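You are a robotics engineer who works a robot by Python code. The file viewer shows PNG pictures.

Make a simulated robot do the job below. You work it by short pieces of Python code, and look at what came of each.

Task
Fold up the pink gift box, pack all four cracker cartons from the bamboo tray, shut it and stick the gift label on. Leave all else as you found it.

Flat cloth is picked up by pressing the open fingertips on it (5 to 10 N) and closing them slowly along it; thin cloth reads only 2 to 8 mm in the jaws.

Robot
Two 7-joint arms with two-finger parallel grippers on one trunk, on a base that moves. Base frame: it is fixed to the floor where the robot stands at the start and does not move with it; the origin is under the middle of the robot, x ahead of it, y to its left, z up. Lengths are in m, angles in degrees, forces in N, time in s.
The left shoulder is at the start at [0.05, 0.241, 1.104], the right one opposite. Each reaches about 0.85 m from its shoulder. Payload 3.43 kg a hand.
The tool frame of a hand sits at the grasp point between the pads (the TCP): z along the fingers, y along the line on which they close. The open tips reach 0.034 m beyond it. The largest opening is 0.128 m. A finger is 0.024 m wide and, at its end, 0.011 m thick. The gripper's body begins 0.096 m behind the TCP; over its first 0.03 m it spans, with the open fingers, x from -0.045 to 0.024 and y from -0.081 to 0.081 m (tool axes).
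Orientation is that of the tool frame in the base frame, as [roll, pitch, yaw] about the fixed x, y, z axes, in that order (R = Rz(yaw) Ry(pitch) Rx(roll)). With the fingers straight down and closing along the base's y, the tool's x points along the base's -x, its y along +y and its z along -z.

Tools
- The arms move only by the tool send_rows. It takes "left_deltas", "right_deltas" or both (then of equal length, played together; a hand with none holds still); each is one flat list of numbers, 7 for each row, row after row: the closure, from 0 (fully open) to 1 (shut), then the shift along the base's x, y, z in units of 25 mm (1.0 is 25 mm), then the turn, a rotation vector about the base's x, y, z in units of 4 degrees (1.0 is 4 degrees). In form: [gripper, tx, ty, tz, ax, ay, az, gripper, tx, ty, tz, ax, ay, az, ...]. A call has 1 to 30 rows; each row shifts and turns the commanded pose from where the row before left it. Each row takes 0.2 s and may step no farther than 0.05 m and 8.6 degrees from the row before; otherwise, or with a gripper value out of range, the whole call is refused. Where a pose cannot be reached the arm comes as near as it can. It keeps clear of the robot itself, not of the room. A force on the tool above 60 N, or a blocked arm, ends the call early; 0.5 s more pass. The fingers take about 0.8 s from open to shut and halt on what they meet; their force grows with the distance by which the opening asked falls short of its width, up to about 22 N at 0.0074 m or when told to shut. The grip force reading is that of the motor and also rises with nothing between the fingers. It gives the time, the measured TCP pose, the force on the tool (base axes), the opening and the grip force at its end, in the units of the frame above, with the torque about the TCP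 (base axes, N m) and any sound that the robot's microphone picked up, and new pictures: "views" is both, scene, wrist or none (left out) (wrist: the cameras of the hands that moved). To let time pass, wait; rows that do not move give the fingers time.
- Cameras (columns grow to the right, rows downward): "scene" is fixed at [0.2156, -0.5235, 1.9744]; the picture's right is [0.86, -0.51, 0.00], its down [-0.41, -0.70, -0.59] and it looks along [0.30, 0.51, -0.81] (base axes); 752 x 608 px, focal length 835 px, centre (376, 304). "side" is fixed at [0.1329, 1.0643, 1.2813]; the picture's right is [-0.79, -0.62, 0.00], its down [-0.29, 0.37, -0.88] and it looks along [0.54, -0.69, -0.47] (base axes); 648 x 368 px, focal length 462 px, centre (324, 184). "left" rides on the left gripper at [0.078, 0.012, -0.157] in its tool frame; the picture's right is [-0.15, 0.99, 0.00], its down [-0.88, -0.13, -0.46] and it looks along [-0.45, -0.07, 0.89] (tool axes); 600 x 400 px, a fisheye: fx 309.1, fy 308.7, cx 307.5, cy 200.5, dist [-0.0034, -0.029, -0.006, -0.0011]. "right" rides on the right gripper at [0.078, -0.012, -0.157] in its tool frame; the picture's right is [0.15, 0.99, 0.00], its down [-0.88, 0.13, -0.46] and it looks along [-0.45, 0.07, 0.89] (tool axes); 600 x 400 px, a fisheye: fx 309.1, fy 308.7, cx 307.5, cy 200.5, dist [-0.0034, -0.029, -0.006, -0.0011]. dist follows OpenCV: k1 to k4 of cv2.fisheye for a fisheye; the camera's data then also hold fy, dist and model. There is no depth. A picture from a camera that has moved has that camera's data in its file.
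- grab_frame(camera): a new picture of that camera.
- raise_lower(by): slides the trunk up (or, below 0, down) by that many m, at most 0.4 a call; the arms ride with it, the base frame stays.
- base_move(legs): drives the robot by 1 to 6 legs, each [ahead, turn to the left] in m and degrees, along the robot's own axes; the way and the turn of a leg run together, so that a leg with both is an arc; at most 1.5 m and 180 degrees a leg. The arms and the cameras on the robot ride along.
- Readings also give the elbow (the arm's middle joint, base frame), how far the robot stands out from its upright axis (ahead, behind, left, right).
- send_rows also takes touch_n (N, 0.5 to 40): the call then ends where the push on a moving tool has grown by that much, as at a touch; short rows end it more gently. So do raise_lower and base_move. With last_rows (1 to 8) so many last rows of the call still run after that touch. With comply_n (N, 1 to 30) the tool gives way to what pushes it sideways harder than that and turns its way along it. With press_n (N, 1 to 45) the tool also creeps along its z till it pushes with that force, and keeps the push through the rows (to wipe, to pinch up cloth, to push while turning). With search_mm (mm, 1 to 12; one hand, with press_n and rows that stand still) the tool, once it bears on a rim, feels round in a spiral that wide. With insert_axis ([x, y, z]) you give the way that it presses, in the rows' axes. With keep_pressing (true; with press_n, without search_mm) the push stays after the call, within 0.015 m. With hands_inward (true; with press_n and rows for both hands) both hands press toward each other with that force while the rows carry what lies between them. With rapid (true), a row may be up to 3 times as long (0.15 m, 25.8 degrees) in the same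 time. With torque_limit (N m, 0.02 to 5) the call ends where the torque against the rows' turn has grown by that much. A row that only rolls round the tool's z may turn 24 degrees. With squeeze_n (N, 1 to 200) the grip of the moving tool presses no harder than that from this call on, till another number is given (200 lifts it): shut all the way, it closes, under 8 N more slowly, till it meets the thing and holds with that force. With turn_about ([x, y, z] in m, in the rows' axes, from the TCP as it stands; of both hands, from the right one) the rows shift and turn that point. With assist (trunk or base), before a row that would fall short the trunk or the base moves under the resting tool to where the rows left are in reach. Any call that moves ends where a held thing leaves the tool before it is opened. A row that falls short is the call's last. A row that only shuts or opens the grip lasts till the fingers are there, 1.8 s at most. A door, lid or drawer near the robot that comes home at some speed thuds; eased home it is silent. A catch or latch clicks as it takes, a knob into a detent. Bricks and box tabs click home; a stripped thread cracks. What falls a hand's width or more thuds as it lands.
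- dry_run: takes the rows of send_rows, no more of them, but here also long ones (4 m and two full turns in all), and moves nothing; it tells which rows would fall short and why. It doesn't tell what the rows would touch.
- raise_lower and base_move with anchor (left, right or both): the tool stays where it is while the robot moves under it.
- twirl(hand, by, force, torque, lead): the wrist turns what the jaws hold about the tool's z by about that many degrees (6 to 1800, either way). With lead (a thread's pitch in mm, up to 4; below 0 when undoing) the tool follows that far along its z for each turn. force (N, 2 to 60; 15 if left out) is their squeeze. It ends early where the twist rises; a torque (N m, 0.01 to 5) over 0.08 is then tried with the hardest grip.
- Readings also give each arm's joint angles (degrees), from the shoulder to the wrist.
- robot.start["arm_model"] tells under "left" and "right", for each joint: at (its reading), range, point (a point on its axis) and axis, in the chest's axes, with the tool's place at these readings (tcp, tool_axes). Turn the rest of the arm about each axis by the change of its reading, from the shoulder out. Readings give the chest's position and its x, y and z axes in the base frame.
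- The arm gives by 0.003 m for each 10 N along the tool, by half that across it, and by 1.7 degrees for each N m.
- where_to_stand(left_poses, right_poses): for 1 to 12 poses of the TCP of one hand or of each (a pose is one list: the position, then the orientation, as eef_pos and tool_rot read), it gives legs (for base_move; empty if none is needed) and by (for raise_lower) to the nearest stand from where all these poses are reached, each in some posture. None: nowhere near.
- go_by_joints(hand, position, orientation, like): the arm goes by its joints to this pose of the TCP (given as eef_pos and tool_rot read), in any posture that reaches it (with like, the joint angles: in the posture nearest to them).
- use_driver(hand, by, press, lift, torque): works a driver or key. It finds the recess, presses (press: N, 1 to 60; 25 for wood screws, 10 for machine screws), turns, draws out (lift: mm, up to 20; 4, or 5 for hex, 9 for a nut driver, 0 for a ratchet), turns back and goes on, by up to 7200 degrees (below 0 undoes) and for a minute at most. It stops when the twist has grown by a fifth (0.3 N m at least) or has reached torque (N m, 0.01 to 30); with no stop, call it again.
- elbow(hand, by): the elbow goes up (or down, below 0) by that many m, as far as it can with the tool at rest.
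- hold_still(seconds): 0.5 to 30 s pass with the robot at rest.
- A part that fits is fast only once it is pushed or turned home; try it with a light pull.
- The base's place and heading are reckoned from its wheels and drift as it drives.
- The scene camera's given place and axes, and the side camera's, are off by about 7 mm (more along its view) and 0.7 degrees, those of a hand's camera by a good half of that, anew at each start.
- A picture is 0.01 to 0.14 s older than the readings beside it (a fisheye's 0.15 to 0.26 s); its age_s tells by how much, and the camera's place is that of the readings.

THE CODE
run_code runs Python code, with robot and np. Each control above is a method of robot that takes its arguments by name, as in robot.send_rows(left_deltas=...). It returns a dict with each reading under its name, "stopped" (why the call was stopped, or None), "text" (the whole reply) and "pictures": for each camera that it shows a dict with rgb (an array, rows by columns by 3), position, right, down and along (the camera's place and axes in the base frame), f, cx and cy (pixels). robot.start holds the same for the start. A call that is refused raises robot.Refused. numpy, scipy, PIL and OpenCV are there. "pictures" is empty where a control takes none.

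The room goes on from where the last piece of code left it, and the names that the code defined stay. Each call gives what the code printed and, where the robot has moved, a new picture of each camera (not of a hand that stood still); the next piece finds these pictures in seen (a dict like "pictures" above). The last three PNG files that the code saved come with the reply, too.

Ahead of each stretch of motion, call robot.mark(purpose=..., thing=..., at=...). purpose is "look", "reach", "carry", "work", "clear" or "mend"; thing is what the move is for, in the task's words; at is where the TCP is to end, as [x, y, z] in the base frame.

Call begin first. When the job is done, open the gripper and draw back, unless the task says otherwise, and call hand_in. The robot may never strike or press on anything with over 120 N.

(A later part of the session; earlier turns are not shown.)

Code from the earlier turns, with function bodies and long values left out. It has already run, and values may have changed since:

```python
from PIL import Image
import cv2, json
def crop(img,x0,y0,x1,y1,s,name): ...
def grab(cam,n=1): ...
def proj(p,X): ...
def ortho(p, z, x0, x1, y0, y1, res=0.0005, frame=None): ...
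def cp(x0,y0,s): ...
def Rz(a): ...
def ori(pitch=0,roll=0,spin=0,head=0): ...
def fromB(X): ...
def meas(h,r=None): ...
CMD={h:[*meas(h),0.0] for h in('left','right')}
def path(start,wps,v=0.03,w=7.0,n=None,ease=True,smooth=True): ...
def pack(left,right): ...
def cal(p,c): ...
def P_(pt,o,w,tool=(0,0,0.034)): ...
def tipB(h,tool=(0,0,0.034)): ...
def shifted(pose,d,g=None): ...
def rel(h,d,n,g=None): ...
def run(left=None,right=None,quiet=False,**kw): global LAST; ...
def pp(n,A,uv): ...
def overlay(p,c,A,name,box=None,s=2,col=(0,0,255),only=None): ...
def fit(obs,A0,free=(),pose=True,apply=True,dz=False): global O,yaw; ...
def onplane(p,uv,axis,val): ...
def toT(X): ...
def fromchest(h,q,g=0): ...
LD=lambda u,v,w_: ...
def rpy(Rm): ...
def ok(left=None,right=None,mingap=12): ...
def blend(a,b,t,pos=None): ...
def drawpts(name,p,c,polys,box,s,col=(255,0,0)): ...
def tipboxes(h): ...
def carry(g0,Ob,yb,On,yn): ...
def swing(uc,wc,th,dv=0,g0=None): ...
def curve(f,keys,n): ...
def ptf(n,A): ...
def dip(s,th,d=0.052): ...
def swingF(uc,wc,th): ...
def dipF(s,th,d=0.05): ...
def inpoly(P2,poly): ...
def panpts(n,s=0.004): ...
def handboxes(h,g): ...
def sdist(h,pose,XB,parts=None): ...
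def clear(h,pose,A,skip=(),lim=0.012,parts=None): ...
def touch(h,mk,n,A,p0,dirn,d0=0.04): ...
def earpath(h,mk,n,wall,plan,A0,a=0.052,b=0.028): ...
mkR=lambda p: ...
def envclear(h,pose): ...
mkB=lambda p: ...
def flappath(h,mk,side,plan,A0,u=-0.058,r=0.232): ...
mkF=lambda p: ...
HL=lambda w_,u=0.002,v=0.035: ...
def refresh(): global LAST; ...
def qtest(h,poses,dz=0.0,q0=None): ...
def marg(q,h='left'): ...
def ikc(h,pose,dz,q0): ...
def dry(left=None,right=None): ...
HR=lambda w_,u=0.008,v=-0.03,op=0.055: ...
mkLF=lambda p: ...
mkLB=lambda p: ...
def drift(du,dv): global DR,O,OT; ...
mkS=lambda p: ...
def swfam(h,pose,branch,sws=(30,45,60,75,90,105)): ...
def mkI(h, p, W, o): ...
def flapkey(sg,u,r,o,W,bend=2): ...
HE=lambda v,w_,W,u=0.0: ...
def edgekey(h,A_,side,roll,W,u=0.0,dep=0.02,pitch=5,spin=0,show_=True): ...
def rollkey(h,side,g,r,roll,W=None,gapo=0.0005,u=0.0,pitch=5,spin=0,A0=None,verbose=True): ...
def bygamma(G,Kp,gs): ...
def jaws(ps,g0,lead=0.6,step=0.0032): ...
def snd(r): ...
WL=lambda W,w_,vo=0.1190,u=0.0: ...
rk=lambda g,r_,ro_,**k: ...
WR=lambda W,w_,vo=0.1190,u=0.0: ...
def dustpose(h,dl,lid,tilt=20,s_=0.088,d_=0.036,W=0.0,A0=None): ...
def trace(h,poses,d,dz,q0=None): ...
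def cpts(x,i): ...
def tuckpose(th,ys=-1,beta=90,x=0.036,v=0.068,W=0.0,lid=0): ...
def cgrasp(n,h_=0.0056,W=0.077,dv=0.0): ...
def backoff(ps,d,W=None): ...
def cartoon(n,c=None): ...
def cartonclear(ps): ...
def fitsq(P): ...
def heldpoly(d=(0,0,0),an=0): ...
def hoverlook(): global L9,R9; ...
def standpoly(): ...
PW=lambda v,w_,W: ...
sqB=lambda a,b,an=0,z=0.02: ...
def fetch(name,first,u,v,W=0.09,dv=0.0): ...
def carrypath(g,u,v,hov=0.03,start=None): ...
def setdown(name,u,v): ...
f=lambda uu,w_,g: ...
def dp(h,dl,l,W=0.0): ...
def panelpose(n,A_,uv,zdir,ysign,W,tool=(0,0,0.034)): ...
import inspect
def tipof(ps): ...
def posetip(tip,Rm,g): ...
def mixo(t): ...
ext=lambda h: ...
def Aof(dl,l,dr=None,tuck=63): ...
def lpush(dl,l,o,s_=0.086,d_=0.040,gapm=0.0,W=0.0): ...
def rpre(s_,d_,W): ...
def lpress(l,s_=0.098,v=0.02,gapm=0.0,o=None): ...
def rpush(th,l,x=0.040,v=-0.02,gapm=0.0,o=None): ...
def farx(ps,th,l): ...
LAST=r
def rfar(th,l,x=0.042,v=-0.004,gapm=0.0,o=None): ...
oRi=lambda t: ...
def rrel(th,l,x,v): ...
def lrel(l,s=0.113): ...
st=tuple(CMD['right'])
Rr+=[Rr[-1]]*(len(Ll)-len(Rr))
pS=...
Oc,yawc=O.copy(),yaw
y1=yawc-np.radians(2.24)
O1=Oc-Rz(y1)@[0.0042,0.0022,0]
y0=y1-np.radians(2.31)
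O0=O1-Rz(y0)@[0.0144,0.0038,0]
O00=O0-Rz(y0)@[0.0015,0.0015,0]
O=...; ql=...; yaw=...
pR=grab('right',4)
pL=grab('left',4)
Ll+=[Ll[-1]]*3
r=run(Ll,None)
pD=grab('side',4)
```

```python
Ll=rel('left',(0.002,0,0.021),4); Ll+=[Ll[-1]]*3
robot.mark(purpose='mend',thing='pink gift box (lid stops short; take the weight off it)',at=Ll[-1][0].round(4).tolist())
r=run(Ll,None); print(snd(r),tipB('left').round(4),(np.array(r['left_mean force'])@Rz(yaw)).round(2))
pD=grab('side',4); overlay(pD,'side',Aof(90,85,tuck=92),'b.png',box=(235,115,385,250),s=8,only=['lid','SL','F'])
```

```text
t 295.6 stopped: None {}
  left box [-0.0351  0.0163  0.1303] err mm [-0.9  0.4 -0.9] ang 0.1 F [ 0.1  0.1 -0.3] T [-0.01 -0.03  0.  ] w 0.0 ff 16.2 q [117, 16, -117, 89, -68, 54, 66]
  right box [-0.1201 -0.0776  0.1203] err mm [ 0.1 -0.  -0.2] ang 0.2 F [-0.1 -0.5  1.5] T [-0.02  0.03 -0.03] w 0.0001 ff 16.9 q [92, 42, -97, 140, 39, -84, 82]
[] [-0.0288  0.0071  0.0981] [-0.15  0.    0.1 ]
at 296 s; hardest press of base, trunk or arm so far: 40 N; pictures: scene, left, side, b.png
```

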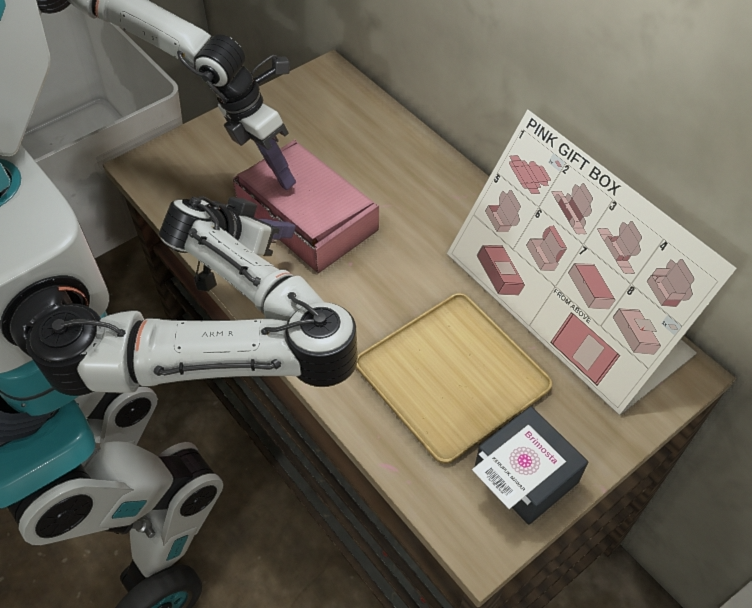

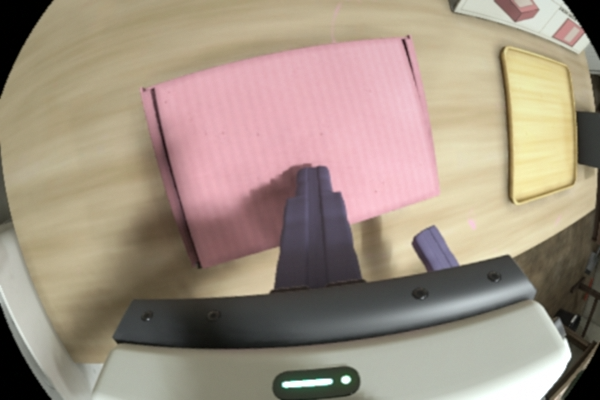

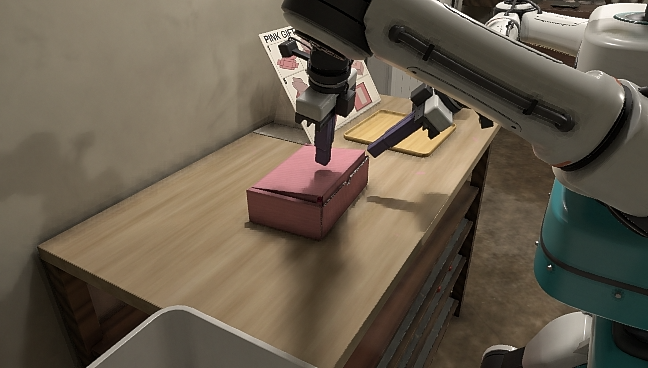

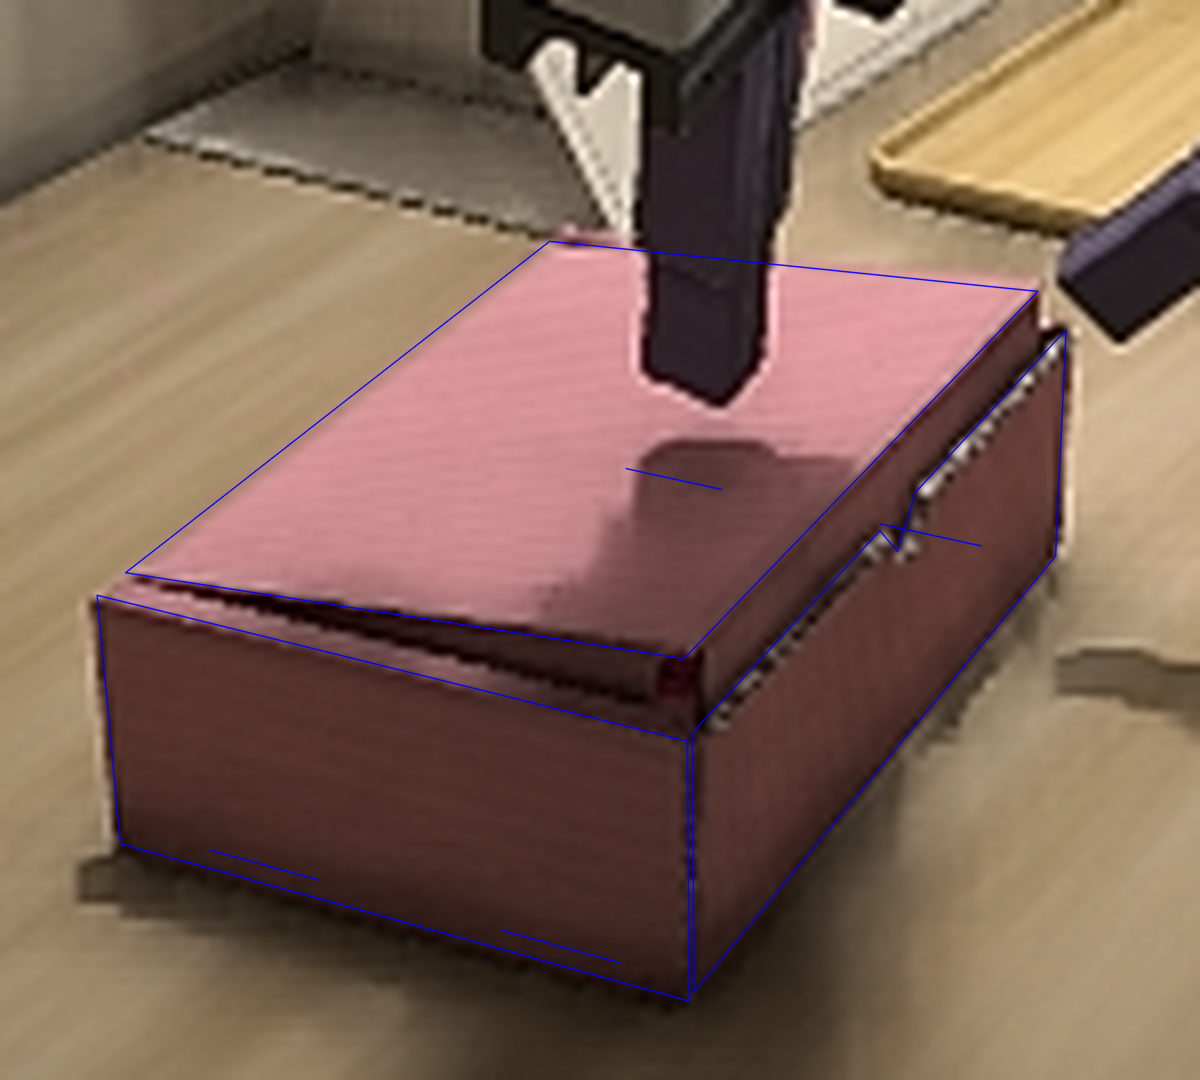

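```python
oK=ori(13,-15,180)
st=tuple(CMD['left'])
LA=path(st,[P_([0.04,0.003,0.102],oK,0),P_([0.108,-0.004,0.098],oK,0),P_([0.137,-0.005,0.048],oK,0)],v=0.036)
RA=path(tuple(CMD['right']),[P_([-0.090,-0.170,0.128],ori(52,4,40),0.0)],n=len(LA))
Ash=Aof(90,85,tuck=92)
print([clear('left',p,Ash,lim=0.015) for p in LA], envclear('left',LA[-1]))
tap=[shifted(LA[-1],(-0.075,0,0))]
for d in (0.04,0.043,0.046): print(d,clear('left',shifted(LA[-1],(-d,0,0)),Ash))
print('right clear of the moved box',clear('right',shifted(RA[-1],(0.05,0,0)),Ash,lim=0.03))
if ok(LA+[shifted(LA[-1],(-0.04,0,0))]+tap,RA+[RA[-1]]*2):
    robot.mark(purpose='mend',thing='pink gift box (knock its back wall to settle the cartons)',at=LA[-1][0].round(4).tolist())
    r=run(LA+[LA[-1]],RA+[RA[-1]]); print(snd(r),tipB('left').round(4),toT(r['left_elbow']).round(2))
```

```text
[{}, {}, {}, {}, {}, {}, {}] {}
0.04 {'B': (2, 'f-'), 'lid': (4, 'f-')}
0.043 {'B': (-1, 'f-'), 'lid': (1, 'f-')}
0.046 {'B': (-4, 'f-'), 'lid': (-2, 'f-')}
right clear of the moved box {}
rows 9 min gap 90 | right hand would fall short: row 5, 6 (row 5: joint 4 at its end (1 is at the shoulder); short by 0.01 m and 2.0 degrees; the last pose is in reach with the trunk moved by 0.05 m; with assist the robot looks for a place from which the rows are in reach)
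at 296 s; hardest press of base, trunk or arm so far: 40 N; pictures: scene, side
```

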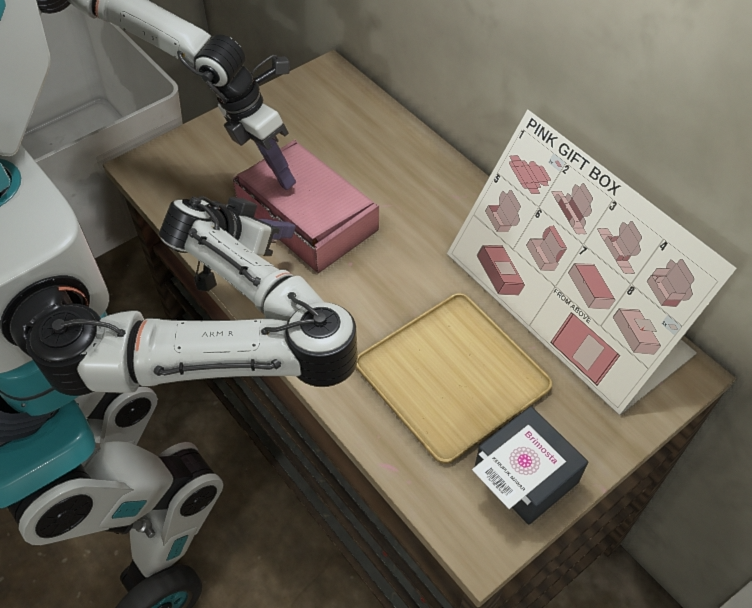

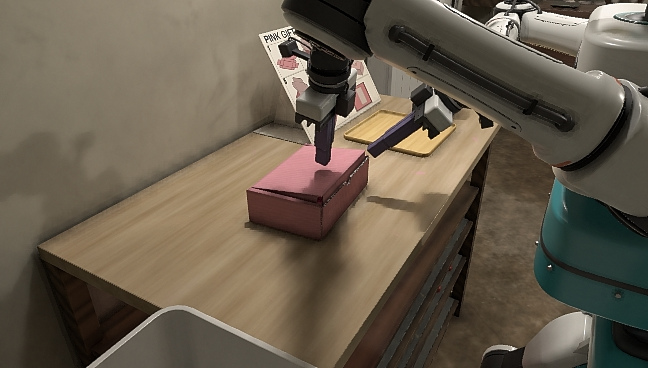

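```python
RA=path(tuple(CMD['right']),[P_([-0.075,-0.125,0.112],ori(47,6,32),0.0),P_([-0.045,-0.190,0.115],ori(52,4,50),0.0)],n=len(LA))
print([clear('right',p,Ash,lim=0.015) for p in RA],envclear('right',RA[-1]))
print('right clear of the moved box',clear('right',shifted(RA[-1],(0.05,0,0)),Ash,lim=0.04))
if ok(LA+[shifted(LA[-1],(-0.04,0,0))]+tap,RA+[RA[-1]]*2):
    robot.mark(purpose='mend',thing='pink gift box (knock its back wall to settle the cartons)',at=LA[-1][0].round(4).tolist())
    r=run(LA+[LA[-1]],RA+[RA[-1]]); print(snd(r),tipB('left').round(4),toT(r['left_elbow']).round(2))
```

```text
[{}, {}, {}, {}, {}, {}, {}] {}
right clear of the moved box {}
rows 9 min gap 89 | every row is in reach
t 297.7 stopped: None {}
  left box [0.1296 0.0034 0.081 ] err mm [ 0.2 -0.2  1. ] ang 0.1 F [0.  0.2 0.3] T [-0.    0.03  0.01] w 0.0 ff 15.8 q [93, -11, -111, 15, -61, 69, 29]
  right box [-0.0716 -0.1916  0.1344] err mm [ 0.2 -0.1 -1.5] ang 0.4 F [-0.4  0.8  0.6] T [-0.02  0.    0.01] w 0.0001 ff 17.1 q [100, 64, -106, 136, 36, -66, 36]
[] [ 0.1372 -0.0052  0.049 ] [-0.15  0.11  0.31]
at 298 s; hardest press of base, trunk or arm so far: 40 N; pictures: scene, right, left, side
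```

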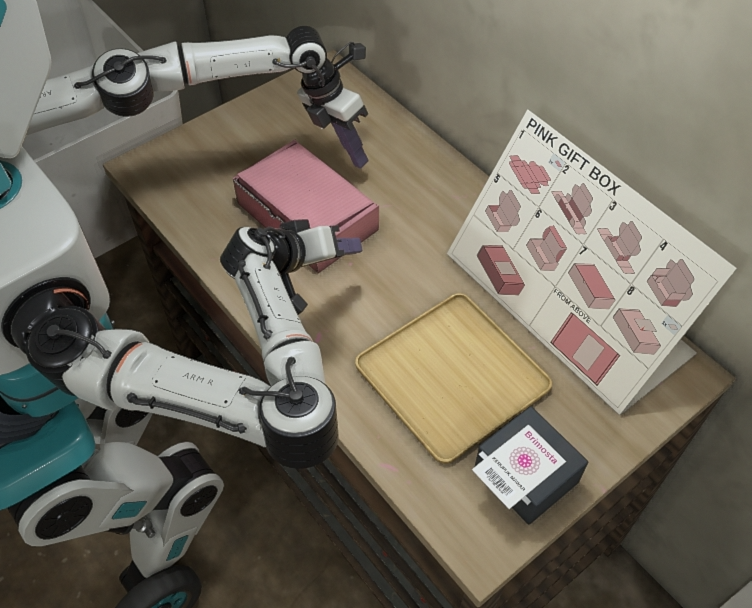

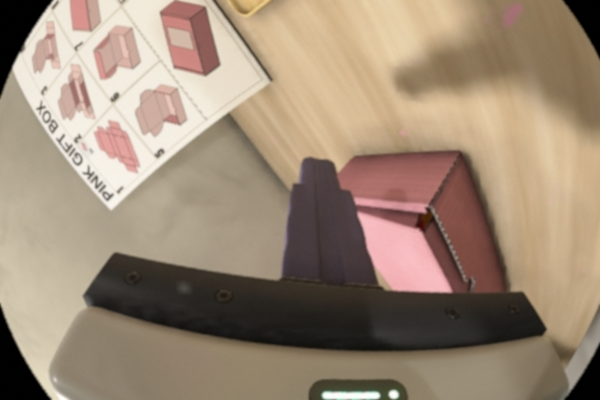

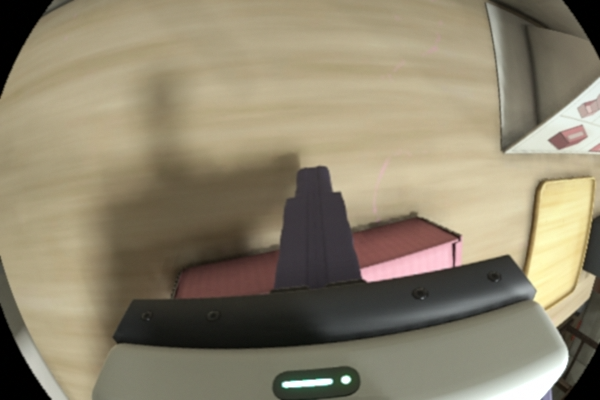

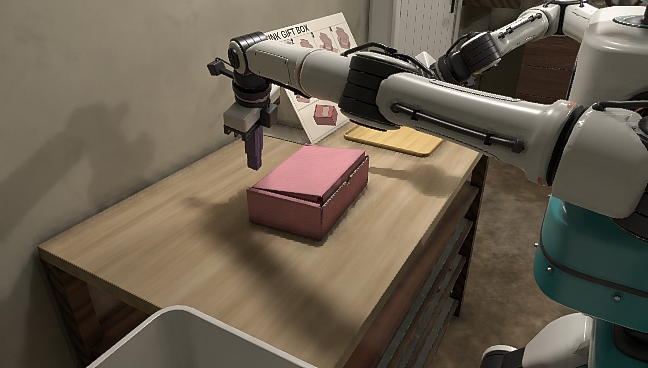

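```python
pR0=grab('right',8); crop(pR0['rgb'],400,190,460,250,14,'a.png')
end=P_([0.062,-0.005,0.045],ori(5,-15,180),0)
k,P=pack([end,end,end],None); print(robot.dry_run(**k)['text'][:200])
robot.mark(purpose='mend',thing='pink gift box (knock its back wall to settle the cartons)',at=end[0].round(4).tolist())
r=run([end,end,end],None,rapid=True); print(snd(r),tipB('left').round(4)); print(r['text'][-300:])
pS=grab('scene',3); pD=grab('side',4)
overlay(pD,'side',Ash,'b.png',box=(235,115,405,265),s=7,only=['lid','SL','F'])
overlay(pS,'scene',Ash,'c.png',box=(210,130,390,295),s=6,only=['lid','SR','F'])
```

```text
every row is in reach
t 299.0 stopped: None {}
  left box [0.0587 0.004  0.0776] err mm [-0.4  0.3 -0.2] ang 0.2 F [ 0.4  0.7 -0.3] T [ 0.02 -0.    0.02] w 0.0 ff 16.2 q [100, 2, -113, 47, -59, 66, 44]
  right box [-0.0716 -0.1915  0.1343] err mm [ 0.2 -0.  -1.6] ang 0.5 F [ 0.2 -1.   0.8] T [-0.01  0.   -0.01] w 0.0001 ff 17.3 q [100, 64, -106, 136, 36, -66, 36]
[] [ 0.0617 -0.0046  0.0448]
avel left (down, up): [-0.277, 0.124]
robot x, y, heading: [0.1039, 0.3688, 9.0]
stands out: [0.699, 0.28, 0.306, 0.572]
chest position: [0.1067, 0.368, 1.1047]
chest axes: [[0.9884, 0.152, 0.0], [-0.152, 0.9884, 0.0], [0.0, 0.0, 1.0]]
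hardest press of base, trunk or arm so far: 40 N
stops so far: 1
at 299 s; hardest press of base, trunk or arm so far: 40 N; pictures: scene, left, side, a.png, b.png, c.png
```

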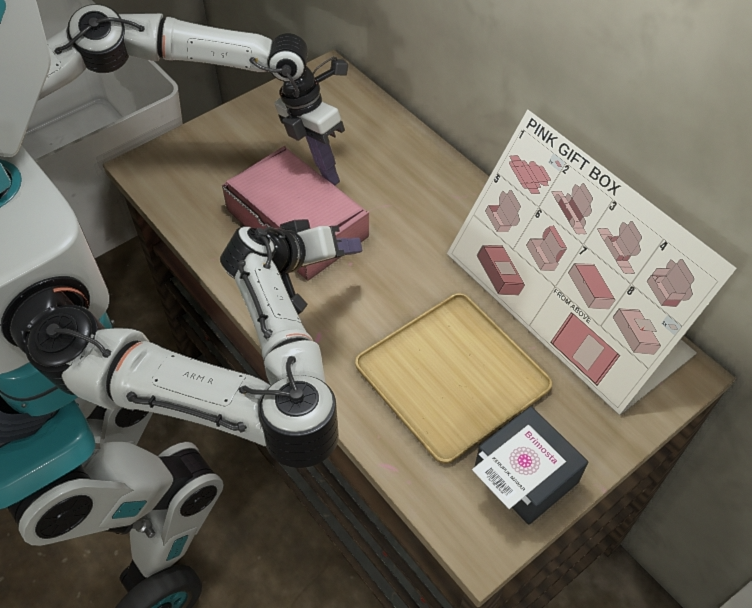

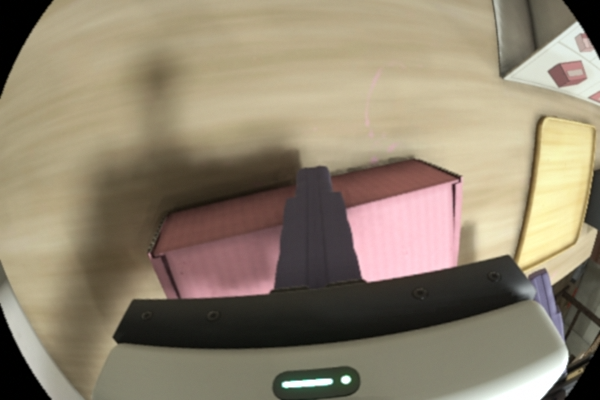

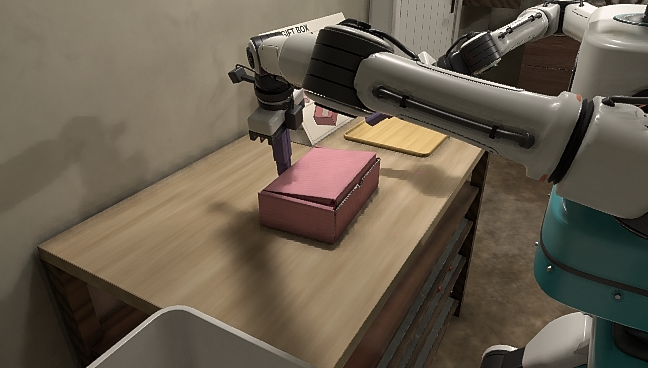

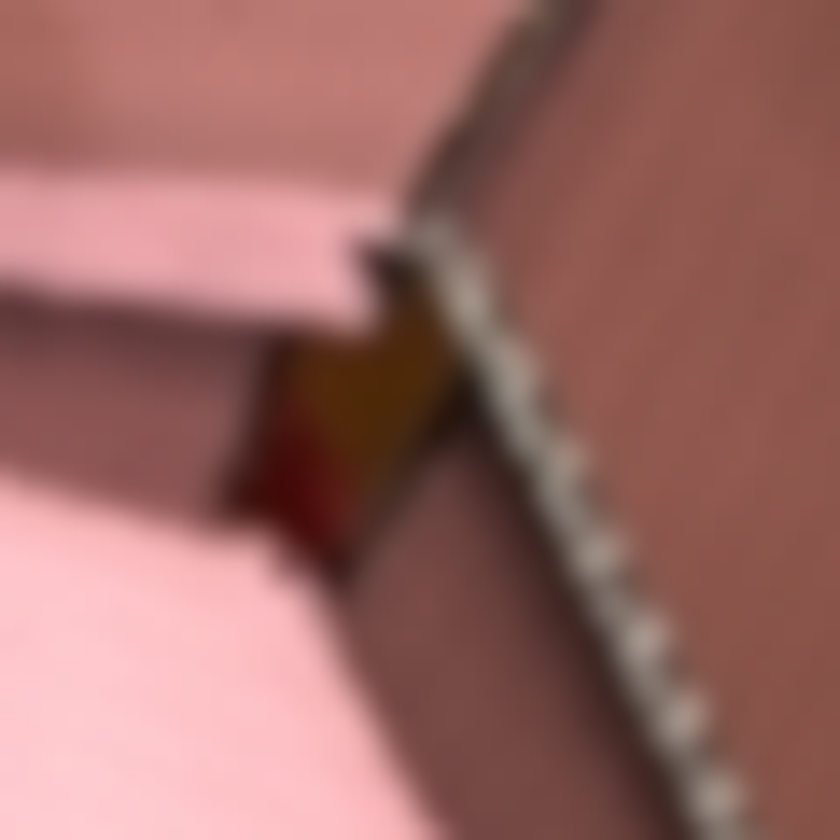

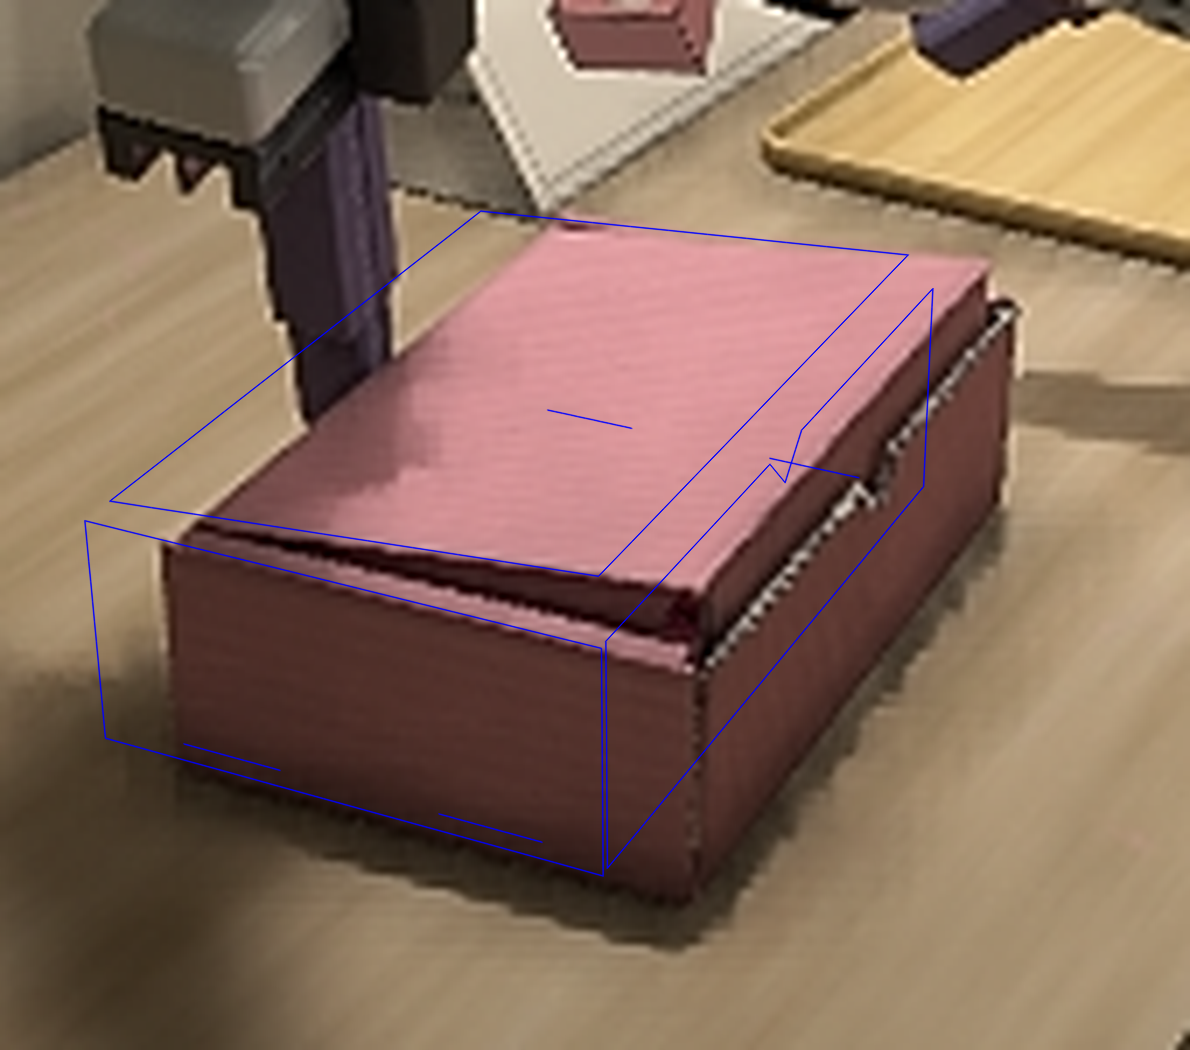

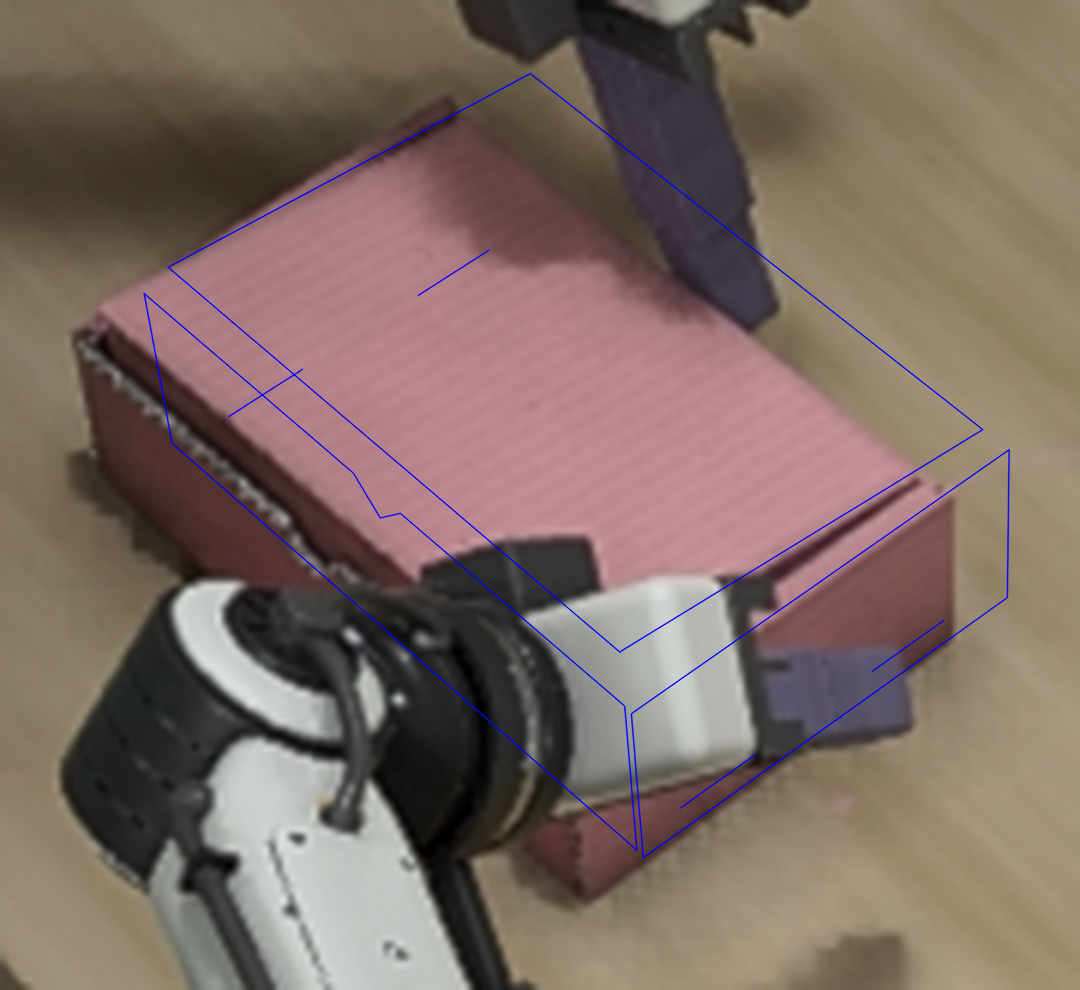

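```python
c0=cp(400,190,14); q0=cal(pR0,'right')
print('before: yellow/red boundary',onplane(q0,np.array([c0(285,400),c0(330,470),c0(355,510)]),2,0.02).round(4),'wall corner',onplane(q0,np.array([c0(430,235)]),2,0.0675).round(4))
pR=grab('right',8); pL=grab('left',3)
cD=cp(235,115,7); cS=cp(210,130,6)
obs=[(pD,'side','SL',(-0.075,0.1835),cD(695,672)),(pD,'side','SL',(0.075,0.1835),cD(166,545)),(pD,'side','SL',(-0.075,0.116),cD(690,898)),(pD,'side','SL',(0.075,0.116),cD(182,765)),
     (pD,'side','lid',(0.2865,0.105),cD(692,592)),(pD,'side','lid',(0.2865,-0.105),cD(988,268)),(pD,'side','F',(-0.142,-0.1125),cD(1010,312)),
     (pS,'scene','SR',(-0.075,-0.116),cS(585,897)),(pS,'scene','SR',(0.075,-0.1835),cS(950,497)),(pS,'scene','SL',(0.075,0.1835),cS(450,98)),(pS,'scene','SL',(-0.075,0.1835),cS(77,335)),(pS,'scene','lid',(0.2865,0.105),cS(100,308))]
A1=fit(obs,Ash,free=('lid',),apply=True)
overlay(pR,'right',A1,'a.png',box=(330,130,560,300),s=5,only=['lid','SR','F'])
crop(pR['rgb'],430,185,490,245,14,'b.png')
overlay(pL,'left',A1,'c.png',box=(130,130,490,310),s=3,only=['lid','SR','SL','B'])
```

```text
before: yellow/red boundary [[-0.0007 -0.0417  0.02  ]
 [-0.0016 -0.0334  0.02  ]
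 [-0.002  -0.0286  0.02  ]] wall corner [[-0.076  -0.1173  0.0675]]
shift mm [-24.7  -0.4  -0. ] turn 0.14 {'lid': 84.7} res [[0.1, -0.3], [0.0, -0.7], [0.5, 0.1], [0.3, -0.9], [-0.1, 0.3], [-0.2, -0.2], [0.1, -1.4], [-0.5, 1.0], [-0.0, -1.0], [-0.1, -0.7], [-0.9, -1.0], [0.6, -0.2]]
at 299 s; hardest press of base, trunk or arm so far: 40 N; pictures: a.png, b.png, c.png
```

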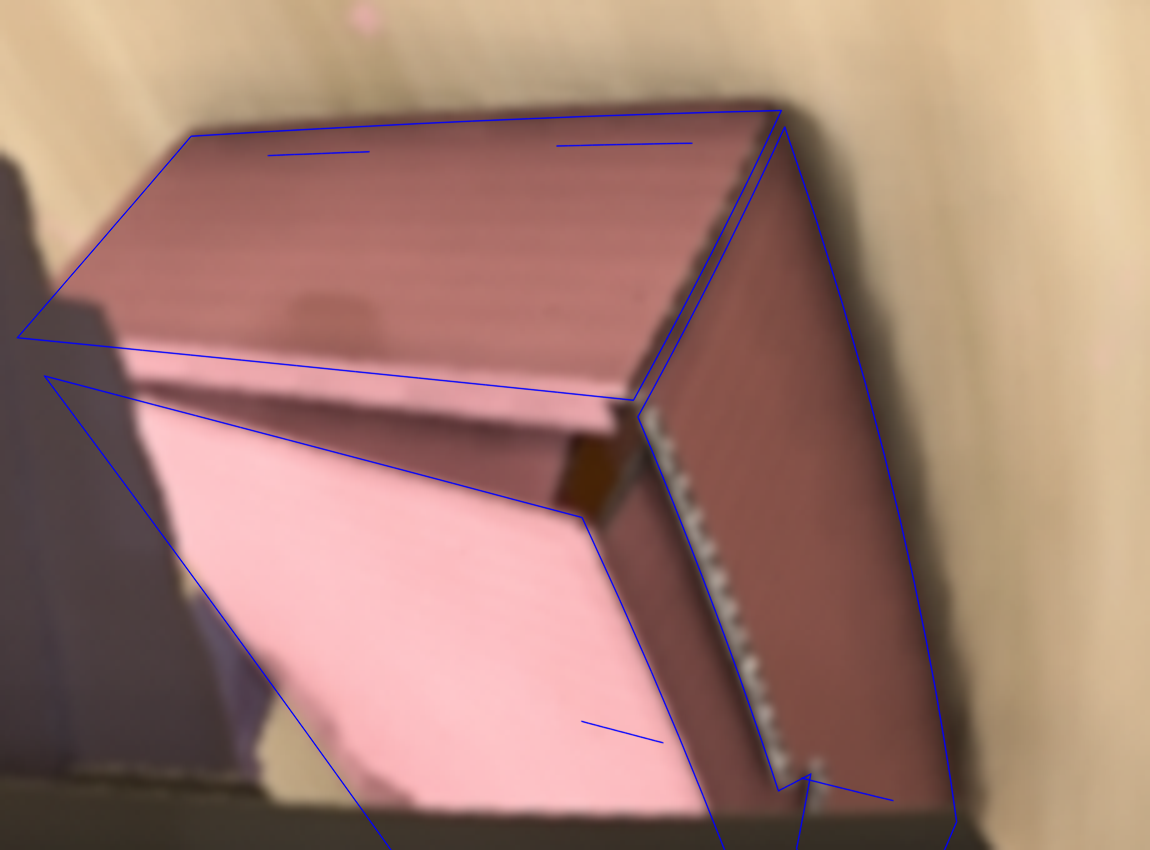

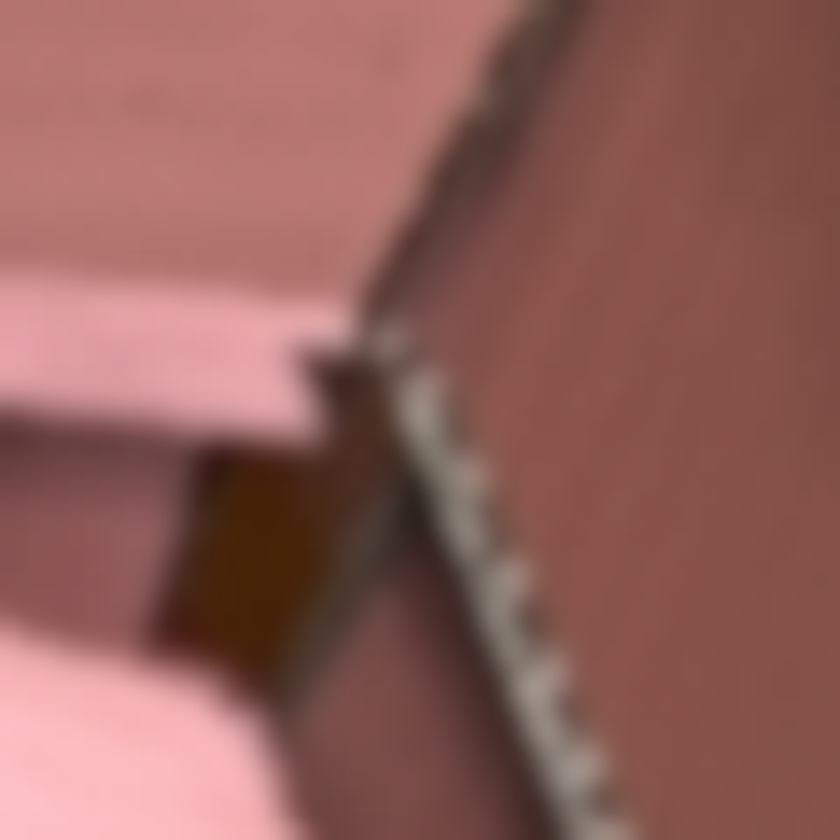

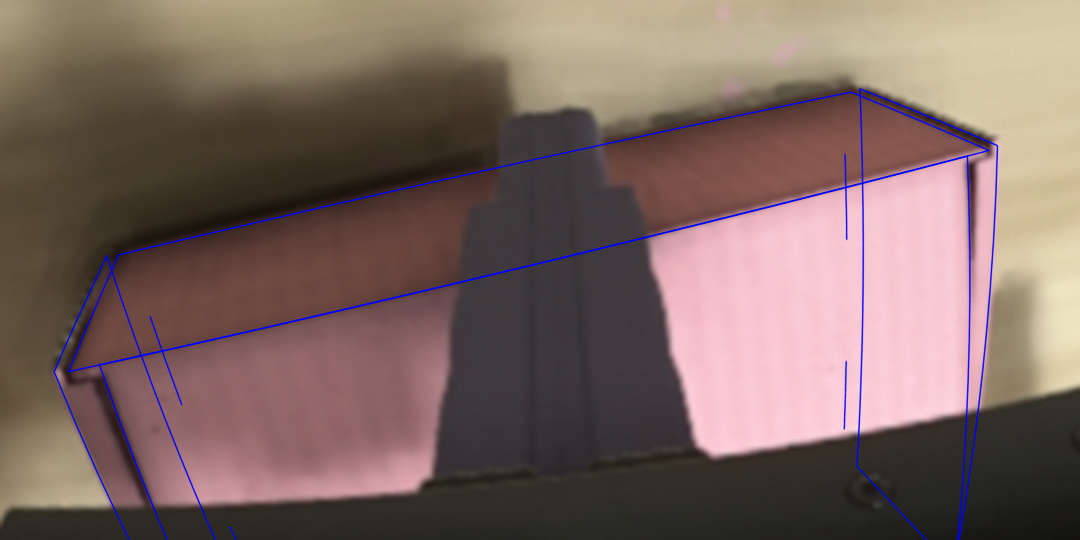

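```python
pR=grab('right',16); q1=cal(pR,'right'); c1=cp(430,185,14)
print('after',onplane(q1,np.array([c1(185,590),c1(215,660),c1(330,500),c1(270,480)]),2,0.02).round(4),'wall corner',onplane(q1,np.array([c1(378,338)]),2,0.0675).round(4))
def enh(img,box,s,name,gain=3.0):
    x0,y0,x1,y1=box; a=np.clip(img[y0:y1,x0:x1].astype(float)*gain,0,255).astype(np.uint8)
    return Image.fromarray(a).resize(((x1-x0)*s,(y1-y0)*s),Image.BICUBIC)
A_=enh(pR0['rgb'],(410,203,440,237),20,'',2.5); B_=enh(pR['rgb'],(435,205,465,239),20,'',2.5)
im=Image.new('RGB',(1200,680)); im.paste(A_,(0,0)); im.paste(B_,(600,0)); im.save('a.png')
```

```text
after [[-0.0041 -0.0319  0.02  ]
 [-0.0038 -0.0235  0.02  ]
 [-0.0226 -0.0452  0.02  ]
 [-0.0177 -0.0466  0.02  ]] wall corner [[-0.0756 -0.117   0.0675]]
at 299 s; hardest press of base, trunk or arm so far: 40 N; pictures: a.png
```

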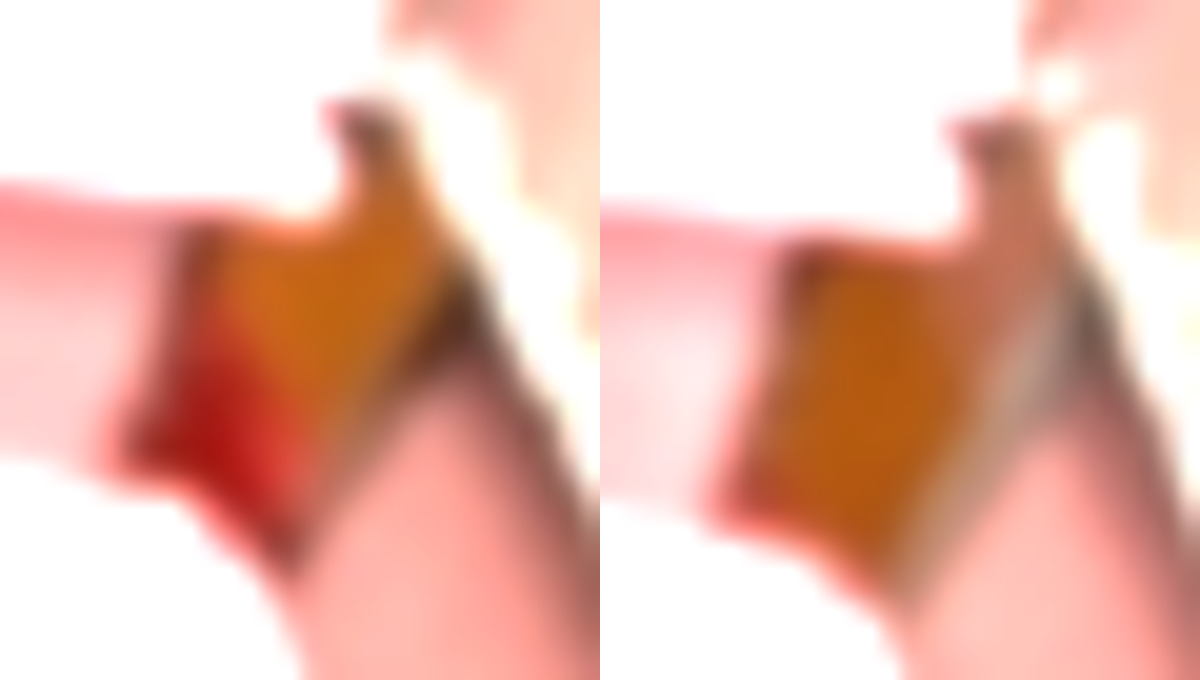

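```python
lr=np.array(Image.open('lr.png')); qlo=dict(ql); qlo['rgb']=lr[:,:600]
def frm(Ox,yx): return lambda P:P@Rz(yx).T+Ox
args=(0.02,-0.08,0.02,-0.09,0.0)
def bright(q,g): q=dict(q); q['rgb']=np.clip(q['rgb'].astype(float)*g,0,255).astype(np.uint8); return q
ims=[ortho(qlo,*args,res=0.0002,frame=frm(O00,y0)),ortho(bright(q0,2.3),*args,res=0.0002,frame=frm(Oc,yawc)),ortho(bright(q1,2.3),*args,res=0.0002,frame=frm(O,yaw))]
out=[]
for im in ims:
    im=im.copy()
    for u in (0,-0.01,-0.02,-0.07):
        y=int(round((0.02-u)/0.0002)); im[y,::4]=(0,0,255)
    out.append(im)
Image.fromarray(np.hstack(out)).save('a.png')
```

```text
at 299 s; hardest press of base, trunk or arm so far: 40 N; pictures: a.png
```

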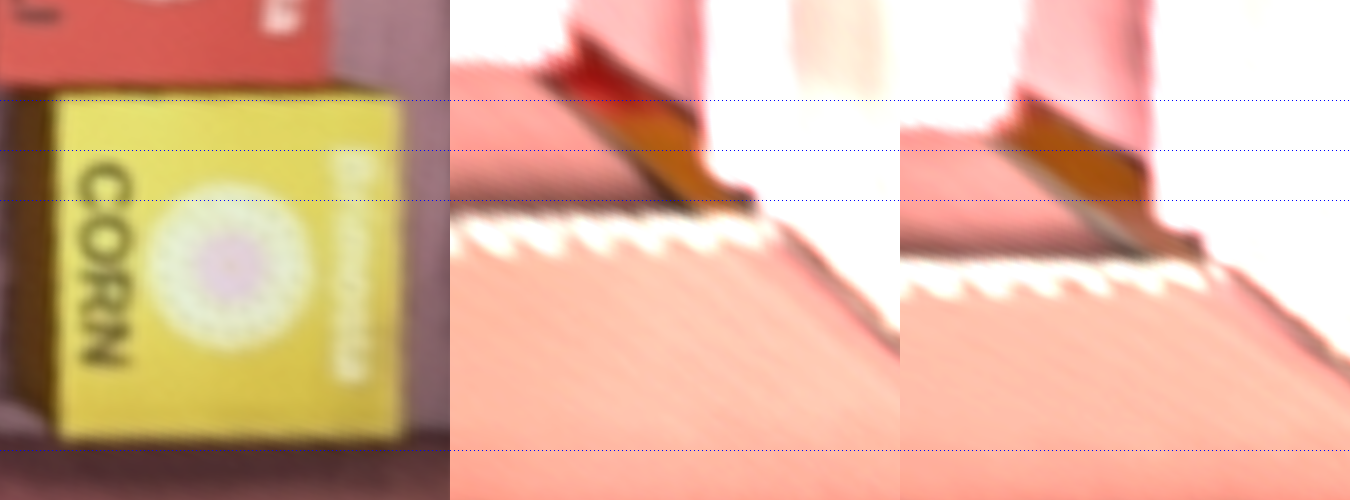

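```python
def prof(q,Ox,yx,a,b,n=25):
    P=np.c_[np.linspace(a[0],b[0],n),np.linspace(a[1],b[1],n),np.full(n,0.02)]
    uv=proj(q,P@Rz(yx).T+Ox).astype(np.float32)
    c=cv2.remap(q['rgb'].astype(np.float32),uv[:,0][None],uv[:,1][None],cv2.INTER_LINEAR)[0]
    for p,k in zip(P,c): print(f"  u {p[0]*1000:6.1f} v {p[1]*1000:6.1f} rgb {k.round().astype(int)} g/r {k[1]/k[0]:.2f} b/r {k[2]/k[0]:.2f}")
print('open box'); prof(qlo,O00,y0,(0.006,-0.046),(-0.022,-0.046),15)
print('before'); prof(q0,Oc,yawc,(0.008,-0.028),(-0.016,-0.049),13)
print('after'); prof(q1,O,yaw,(-0.001,-0.026),(-0.027,-0.051),14)
```

```text
open box
  u    6.0 v  -46.0 rgb [206  87  77] g/r 0.42 b/r 0.37
  u    4.0 v  -46.0 rgb [177  81  59] g/r 0.46 b/r 0.33
  u    2.0 v  -46.0 rgb [153  99  40] g/r 0.65 b/r 0.26
  u    0.0 v  -46.0 rgb [204 181  82] g/r 0.89 b/r 0.40
  u   -2.0 v  -46.0 rgb [225 212  98] g/r 0.94 b/r 0.43
  u   -4.0 v  -46.0 rgb [227 216  99] g/r 0.95 b/r 0.44
  u   -6.0 v  -46.0 rgb [226 216  99] g/r 0.96 b/r 0.44
  u   -8.0 v  -46.0 rgb [226 216 100] g/r 0.96 b/r 0.44
  u  -10.0 v  -46.0 rgb [227 217 101] g/r 0.95 b/r 0.44
  u  -12.0 v  -46.0 rgb [226 216 100] g/r 0.96 b/r 0.44
  u  -14.0 v  -46.0 rgb [225 216 106] g/r 0.96 b/r 0.47
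  u  -16.0 v  -46.0 rgb [226 220 133] g/r 0.97 b/r 0.59
  u  -18.0 v  -46.0 rgb [229 232 176] g/r 1.01 b/r 0.77
  u  -20.0 v  -46.0 rgb [227 235 198] g/r 1.04 b/r 0.87
  u  -22.0 v  -46.0 rgb [229 237 207] g/r 1.03 b/r 0.90
before
  u    8.0 v  -28.0 rgb [65 15 12] g/r 0.24 b/r 0.19
  u    6.0 v  -29.8 rgb [64 11  8] g/r 0.18 b/r 0.13
  u    4.0 v  -31.5 rgb [66 11  9] g/r 0.16 b/r 0.13
  u    2.0 v  -33.2 rgb [69 13 10] g/r 0.19 b/r 0.14
  u    0.0 v  -35.0 rgb [72 17 11] g/r 0.24 b/r 0.15
  u   -2.0 v  -36.8 rgb [76 26 12] g/r 0.34 b/r 0.16
  u   -4.0 v  -38.5 rgb [80 35 12] g/r 0.44 b/r 0.15
  u   -6.0 v  -40.2 rgb [80 39 10] g/r 0.49 b/r 0.13
  u   -8.0 v  -42.0 rgb [78 40  8] g/r 0.51 b/r 0.10
  u  -10.0 v  -43.8 rgb [78 40  8] g/r 0.52 b/r 0.10
  u  -12.0 v  -45.5 rgb [78 40  8] g/r 0.52 b/r 0.10
  u  -14.0 v  -47.2 rgb [77 39  8] g/r 0.51 b/r 0.11
  u  -16.0 v  -49.0 rgb [77 39 10] g/r 0.51 b/r 0.13
after
  u   -1.0 v  -26.0 rgb [79 36 30] g/r 0.45 b/r 0.38
  u   -3.0 v  -27.9 rgb [71 31 19] g/r 0.44 b/r 0.26
  u   -5.0 v  -29.8 rgb [72 34 14] g/r 0.47 b/r 0.19
  u   -7.0 v  -31.8 rgb [72 36 10] g/r 0.50 b/r 0.15
  u   -9.0 v  -33.7 rgb [72 36  8] g/r 0.50 b/r 0.12
  u  -11.0 v  -35.6 rgb [73 36  7] g/r 0.50 b/r 0.10
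  u  -13.0 v  -37.5 rgb [72 36  6] g/r 0.50 b/r 0.09
  u  -15.0 v  -39.5 rgb [71 35  6] g/r 0.50 b/r 0.09
  u  -17.0 v  -41.4 rgb [71 36  8] g/r 0.50 b/r 0.12
  u  -19.0 v  -43.3 rgb [72 37 14] g/r 0.52 b/r 0.20
  u  -21.0 v  -45.2 rgb [74 41 24] g/r 0.55 b/r 0.32
  u  -23.0 v  -47.2 rgb [75 42 30] g/r 0.56 b/r 0.39
  u  -25.0 v  -49.1 rgb [76 45 34] g/r 0.59 b/r 0.45
  u  -27.0 v  -51.0 rgb [78 46 36] g/r 0.59 b/r 0.46
at 299 s; hardest press of base, trunk or arm so far: 40 N; pictures: none, as the robot has not moved
```

```python
q=np.array(LAST['left_joint angles'])
for roll in (-15,-25,-35):
  for p0,p1 in ((12,-8),(14,-6)):
    w0=P_([0.152,-0.002,0.032],ori(p0,roll,180),0); w1=P_([0.047,-0.002,0.030],ori(p1,roll,180),0)
    qa=q.copy()
    for p in path(tuple(CMD['left']),[w0],ease=False,smooth=False,n=5): qa,e0,_=(lambda t:(np.array(t[0]),t[1],t[2]))(qtest('left',[p],q0=qa)[0])
    qs=qtest('left',[blend(w0,w1,t) for t in(.25,.5,.75,1)],q0=qa)
    tc=next(t for t in np.arange(0,1,.01) if sdist('left',blend(w0,w1,t),pp('B',Ash,panpts('B')))[0]<0.0015)
    print(roll,p0,p1,qa.tolist(),e0,'->',qs[-1],'dq',(np.array(qs[-1][0])-qa).tolist(),'contact at',round(tc,2),'pitch',round(p0+(p1-p0)*tc,1),envclear('left',w0))
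```

```text
-15 12 -8 [94, -6, -114, 27, -60, 65, 34] 0.0 -> ([95, -2, -111, 36, -53, 79, 36], np.float64(0.0), np.float64(0.0)) dq [1, 4, 3, 9, 7, 14, 2] contact at 0.59 pitch 0.2 {}
-15 14 -6 [95, -3, -114, 34, -63, 61, 39] 0.0 -> ([96, 1, -110, 42, -55, 76, 39], np.float64(0.0), np.float64(0.0)) dq [1, 4, 4, 8, 8, 15, 0] contact at 0.57 pitch 2.6 {}
-25 12 -8 [93, 4, -109, 39, -59, 57, 35] 0.0 -> ([93, 7, -106, 46, -52, 72, 33], np.float64(0.0), np.float64(0.0)) dq [0, 3, 3, 7, 7, 15, -2] contact at 0.58 pitch 0.4 {}
-25 14 -6 [95, 6, -111, 44, -60, 53, 38] 0.0 -> ([95, 9, -108, 51, -52, 68, 36], np.float64(0.0), np.float64(0.0)) dq [0, 3, 3, 7, 8, 15, -2] contact at 0.57 pitch 2.6 {}
-35 12 -8 [90, 11, -104, 45, -55, 51, 30] 0.0 -> ([90, 14, -102, 51, -48, 67, 28], np.float64(0.0), np.float64(0.0)) dq [0, 3, 2, 6, 7, 16, -2] contact at 0.58 pitch 0.4 {}
-35 14 -6 [91, 13, -106, 50, -57, 47, 33] 0.0 -> ([90, 16, -103, 56, -49, 63, 30], np.float64(0.0), np.float64(0.0)) dq [-1, 3, 3, 6, 8, 16, -3] contact at 0.56 pitch 2.8 {}
at 299 s; hardest press of base, trunk or arm so far: 40 N; pictures: none, as the robot has not moved
```

```python
w0=P_([0.152,-0.002,0.032],ori(12,-25,180),0); w1=P_([0.047,-0.002,0.030],ori(-8,-25,180),0)
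LA=path(tuple(CMD['left']),[w0],v=0.03,n=4)+[w0]
if ok(LA,None):
    robot.mark(purpose='mend',thing='pink gift box (knock its back wall to settle the cartons)',at=w1[0].round(4).tolist())
    r=run(LA,None); ta=r['t']
    if not r['stopped']:
        r=run([w1,w1,w1],None,rapid=True); print('took',r['t']-ta,snd(r),tipB('left').round(4))
pS=grab('scene',3); pD=grab('side',4); pR=grab('right',16)
overlay(pD,'side',Ash,'b.png',box=(245,115,425,275),s=6,only=['lid','SL','F'])
overlay(pS,'scene',Ash,'c.png',box=(190,130,390,310),s=5,only=['lid','SR','F'])
overlay(pR,'right',Ash,'a.png',box=(340,130,600,300),s=5,only=['lid','SR','F'])
```

```text
rows 5 min gap 176 | every row is in reach
t 300.2 stopped: None {}
  left box [0.145  0.0136 0.0616] err mm [ 0.1  1.5 -0.6] ang 0.4 F [ 0.6 -0.2 -0.1] T [0.04 0.   0.02] w 0.0 ff 16.3 q [93, 3, -109, 37, -58, 57, 33]
  right box [-0.0473 -0.191   0.1344] err mm [ 0.2 -0.  -1.5] ang 0.5 F [0.2 0.8 0.4] T [-0.02  0.03 -0.01] w 0.0001 ff 17.9 q [100, 64, -106, 136, 36, -66, 36]
t 301.1 stopped: None {}
  left box [0.0537 0.0141 0.0588] err mm [ 2.   1.8 -1.8] ang 0.4 F [1.6 0.4 1.1] T [ 0.03 -0.01  0.  ] w 0.0 ff 16.0 q [93, 7, -105, 45, -52, 72, 33]
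  right box [-0.0473 -0.191   0.1343] err mm [ 0.2 -0.  -1.6] ang 0.5 F [0.4 0.6 1.4] T [-0.   -0.01 -0.02] w 0.0001 ff 17.5 q [100, 64, -106, 136, 36, -66, 36]
took 0.9000000000000341 [] [ 0.0492 -0.0001  0.0282]
at 301 s; hardest press of base, trunk or arm so far: 40 N; pictures: scene, left, side, b.png, c.png, a.png
```

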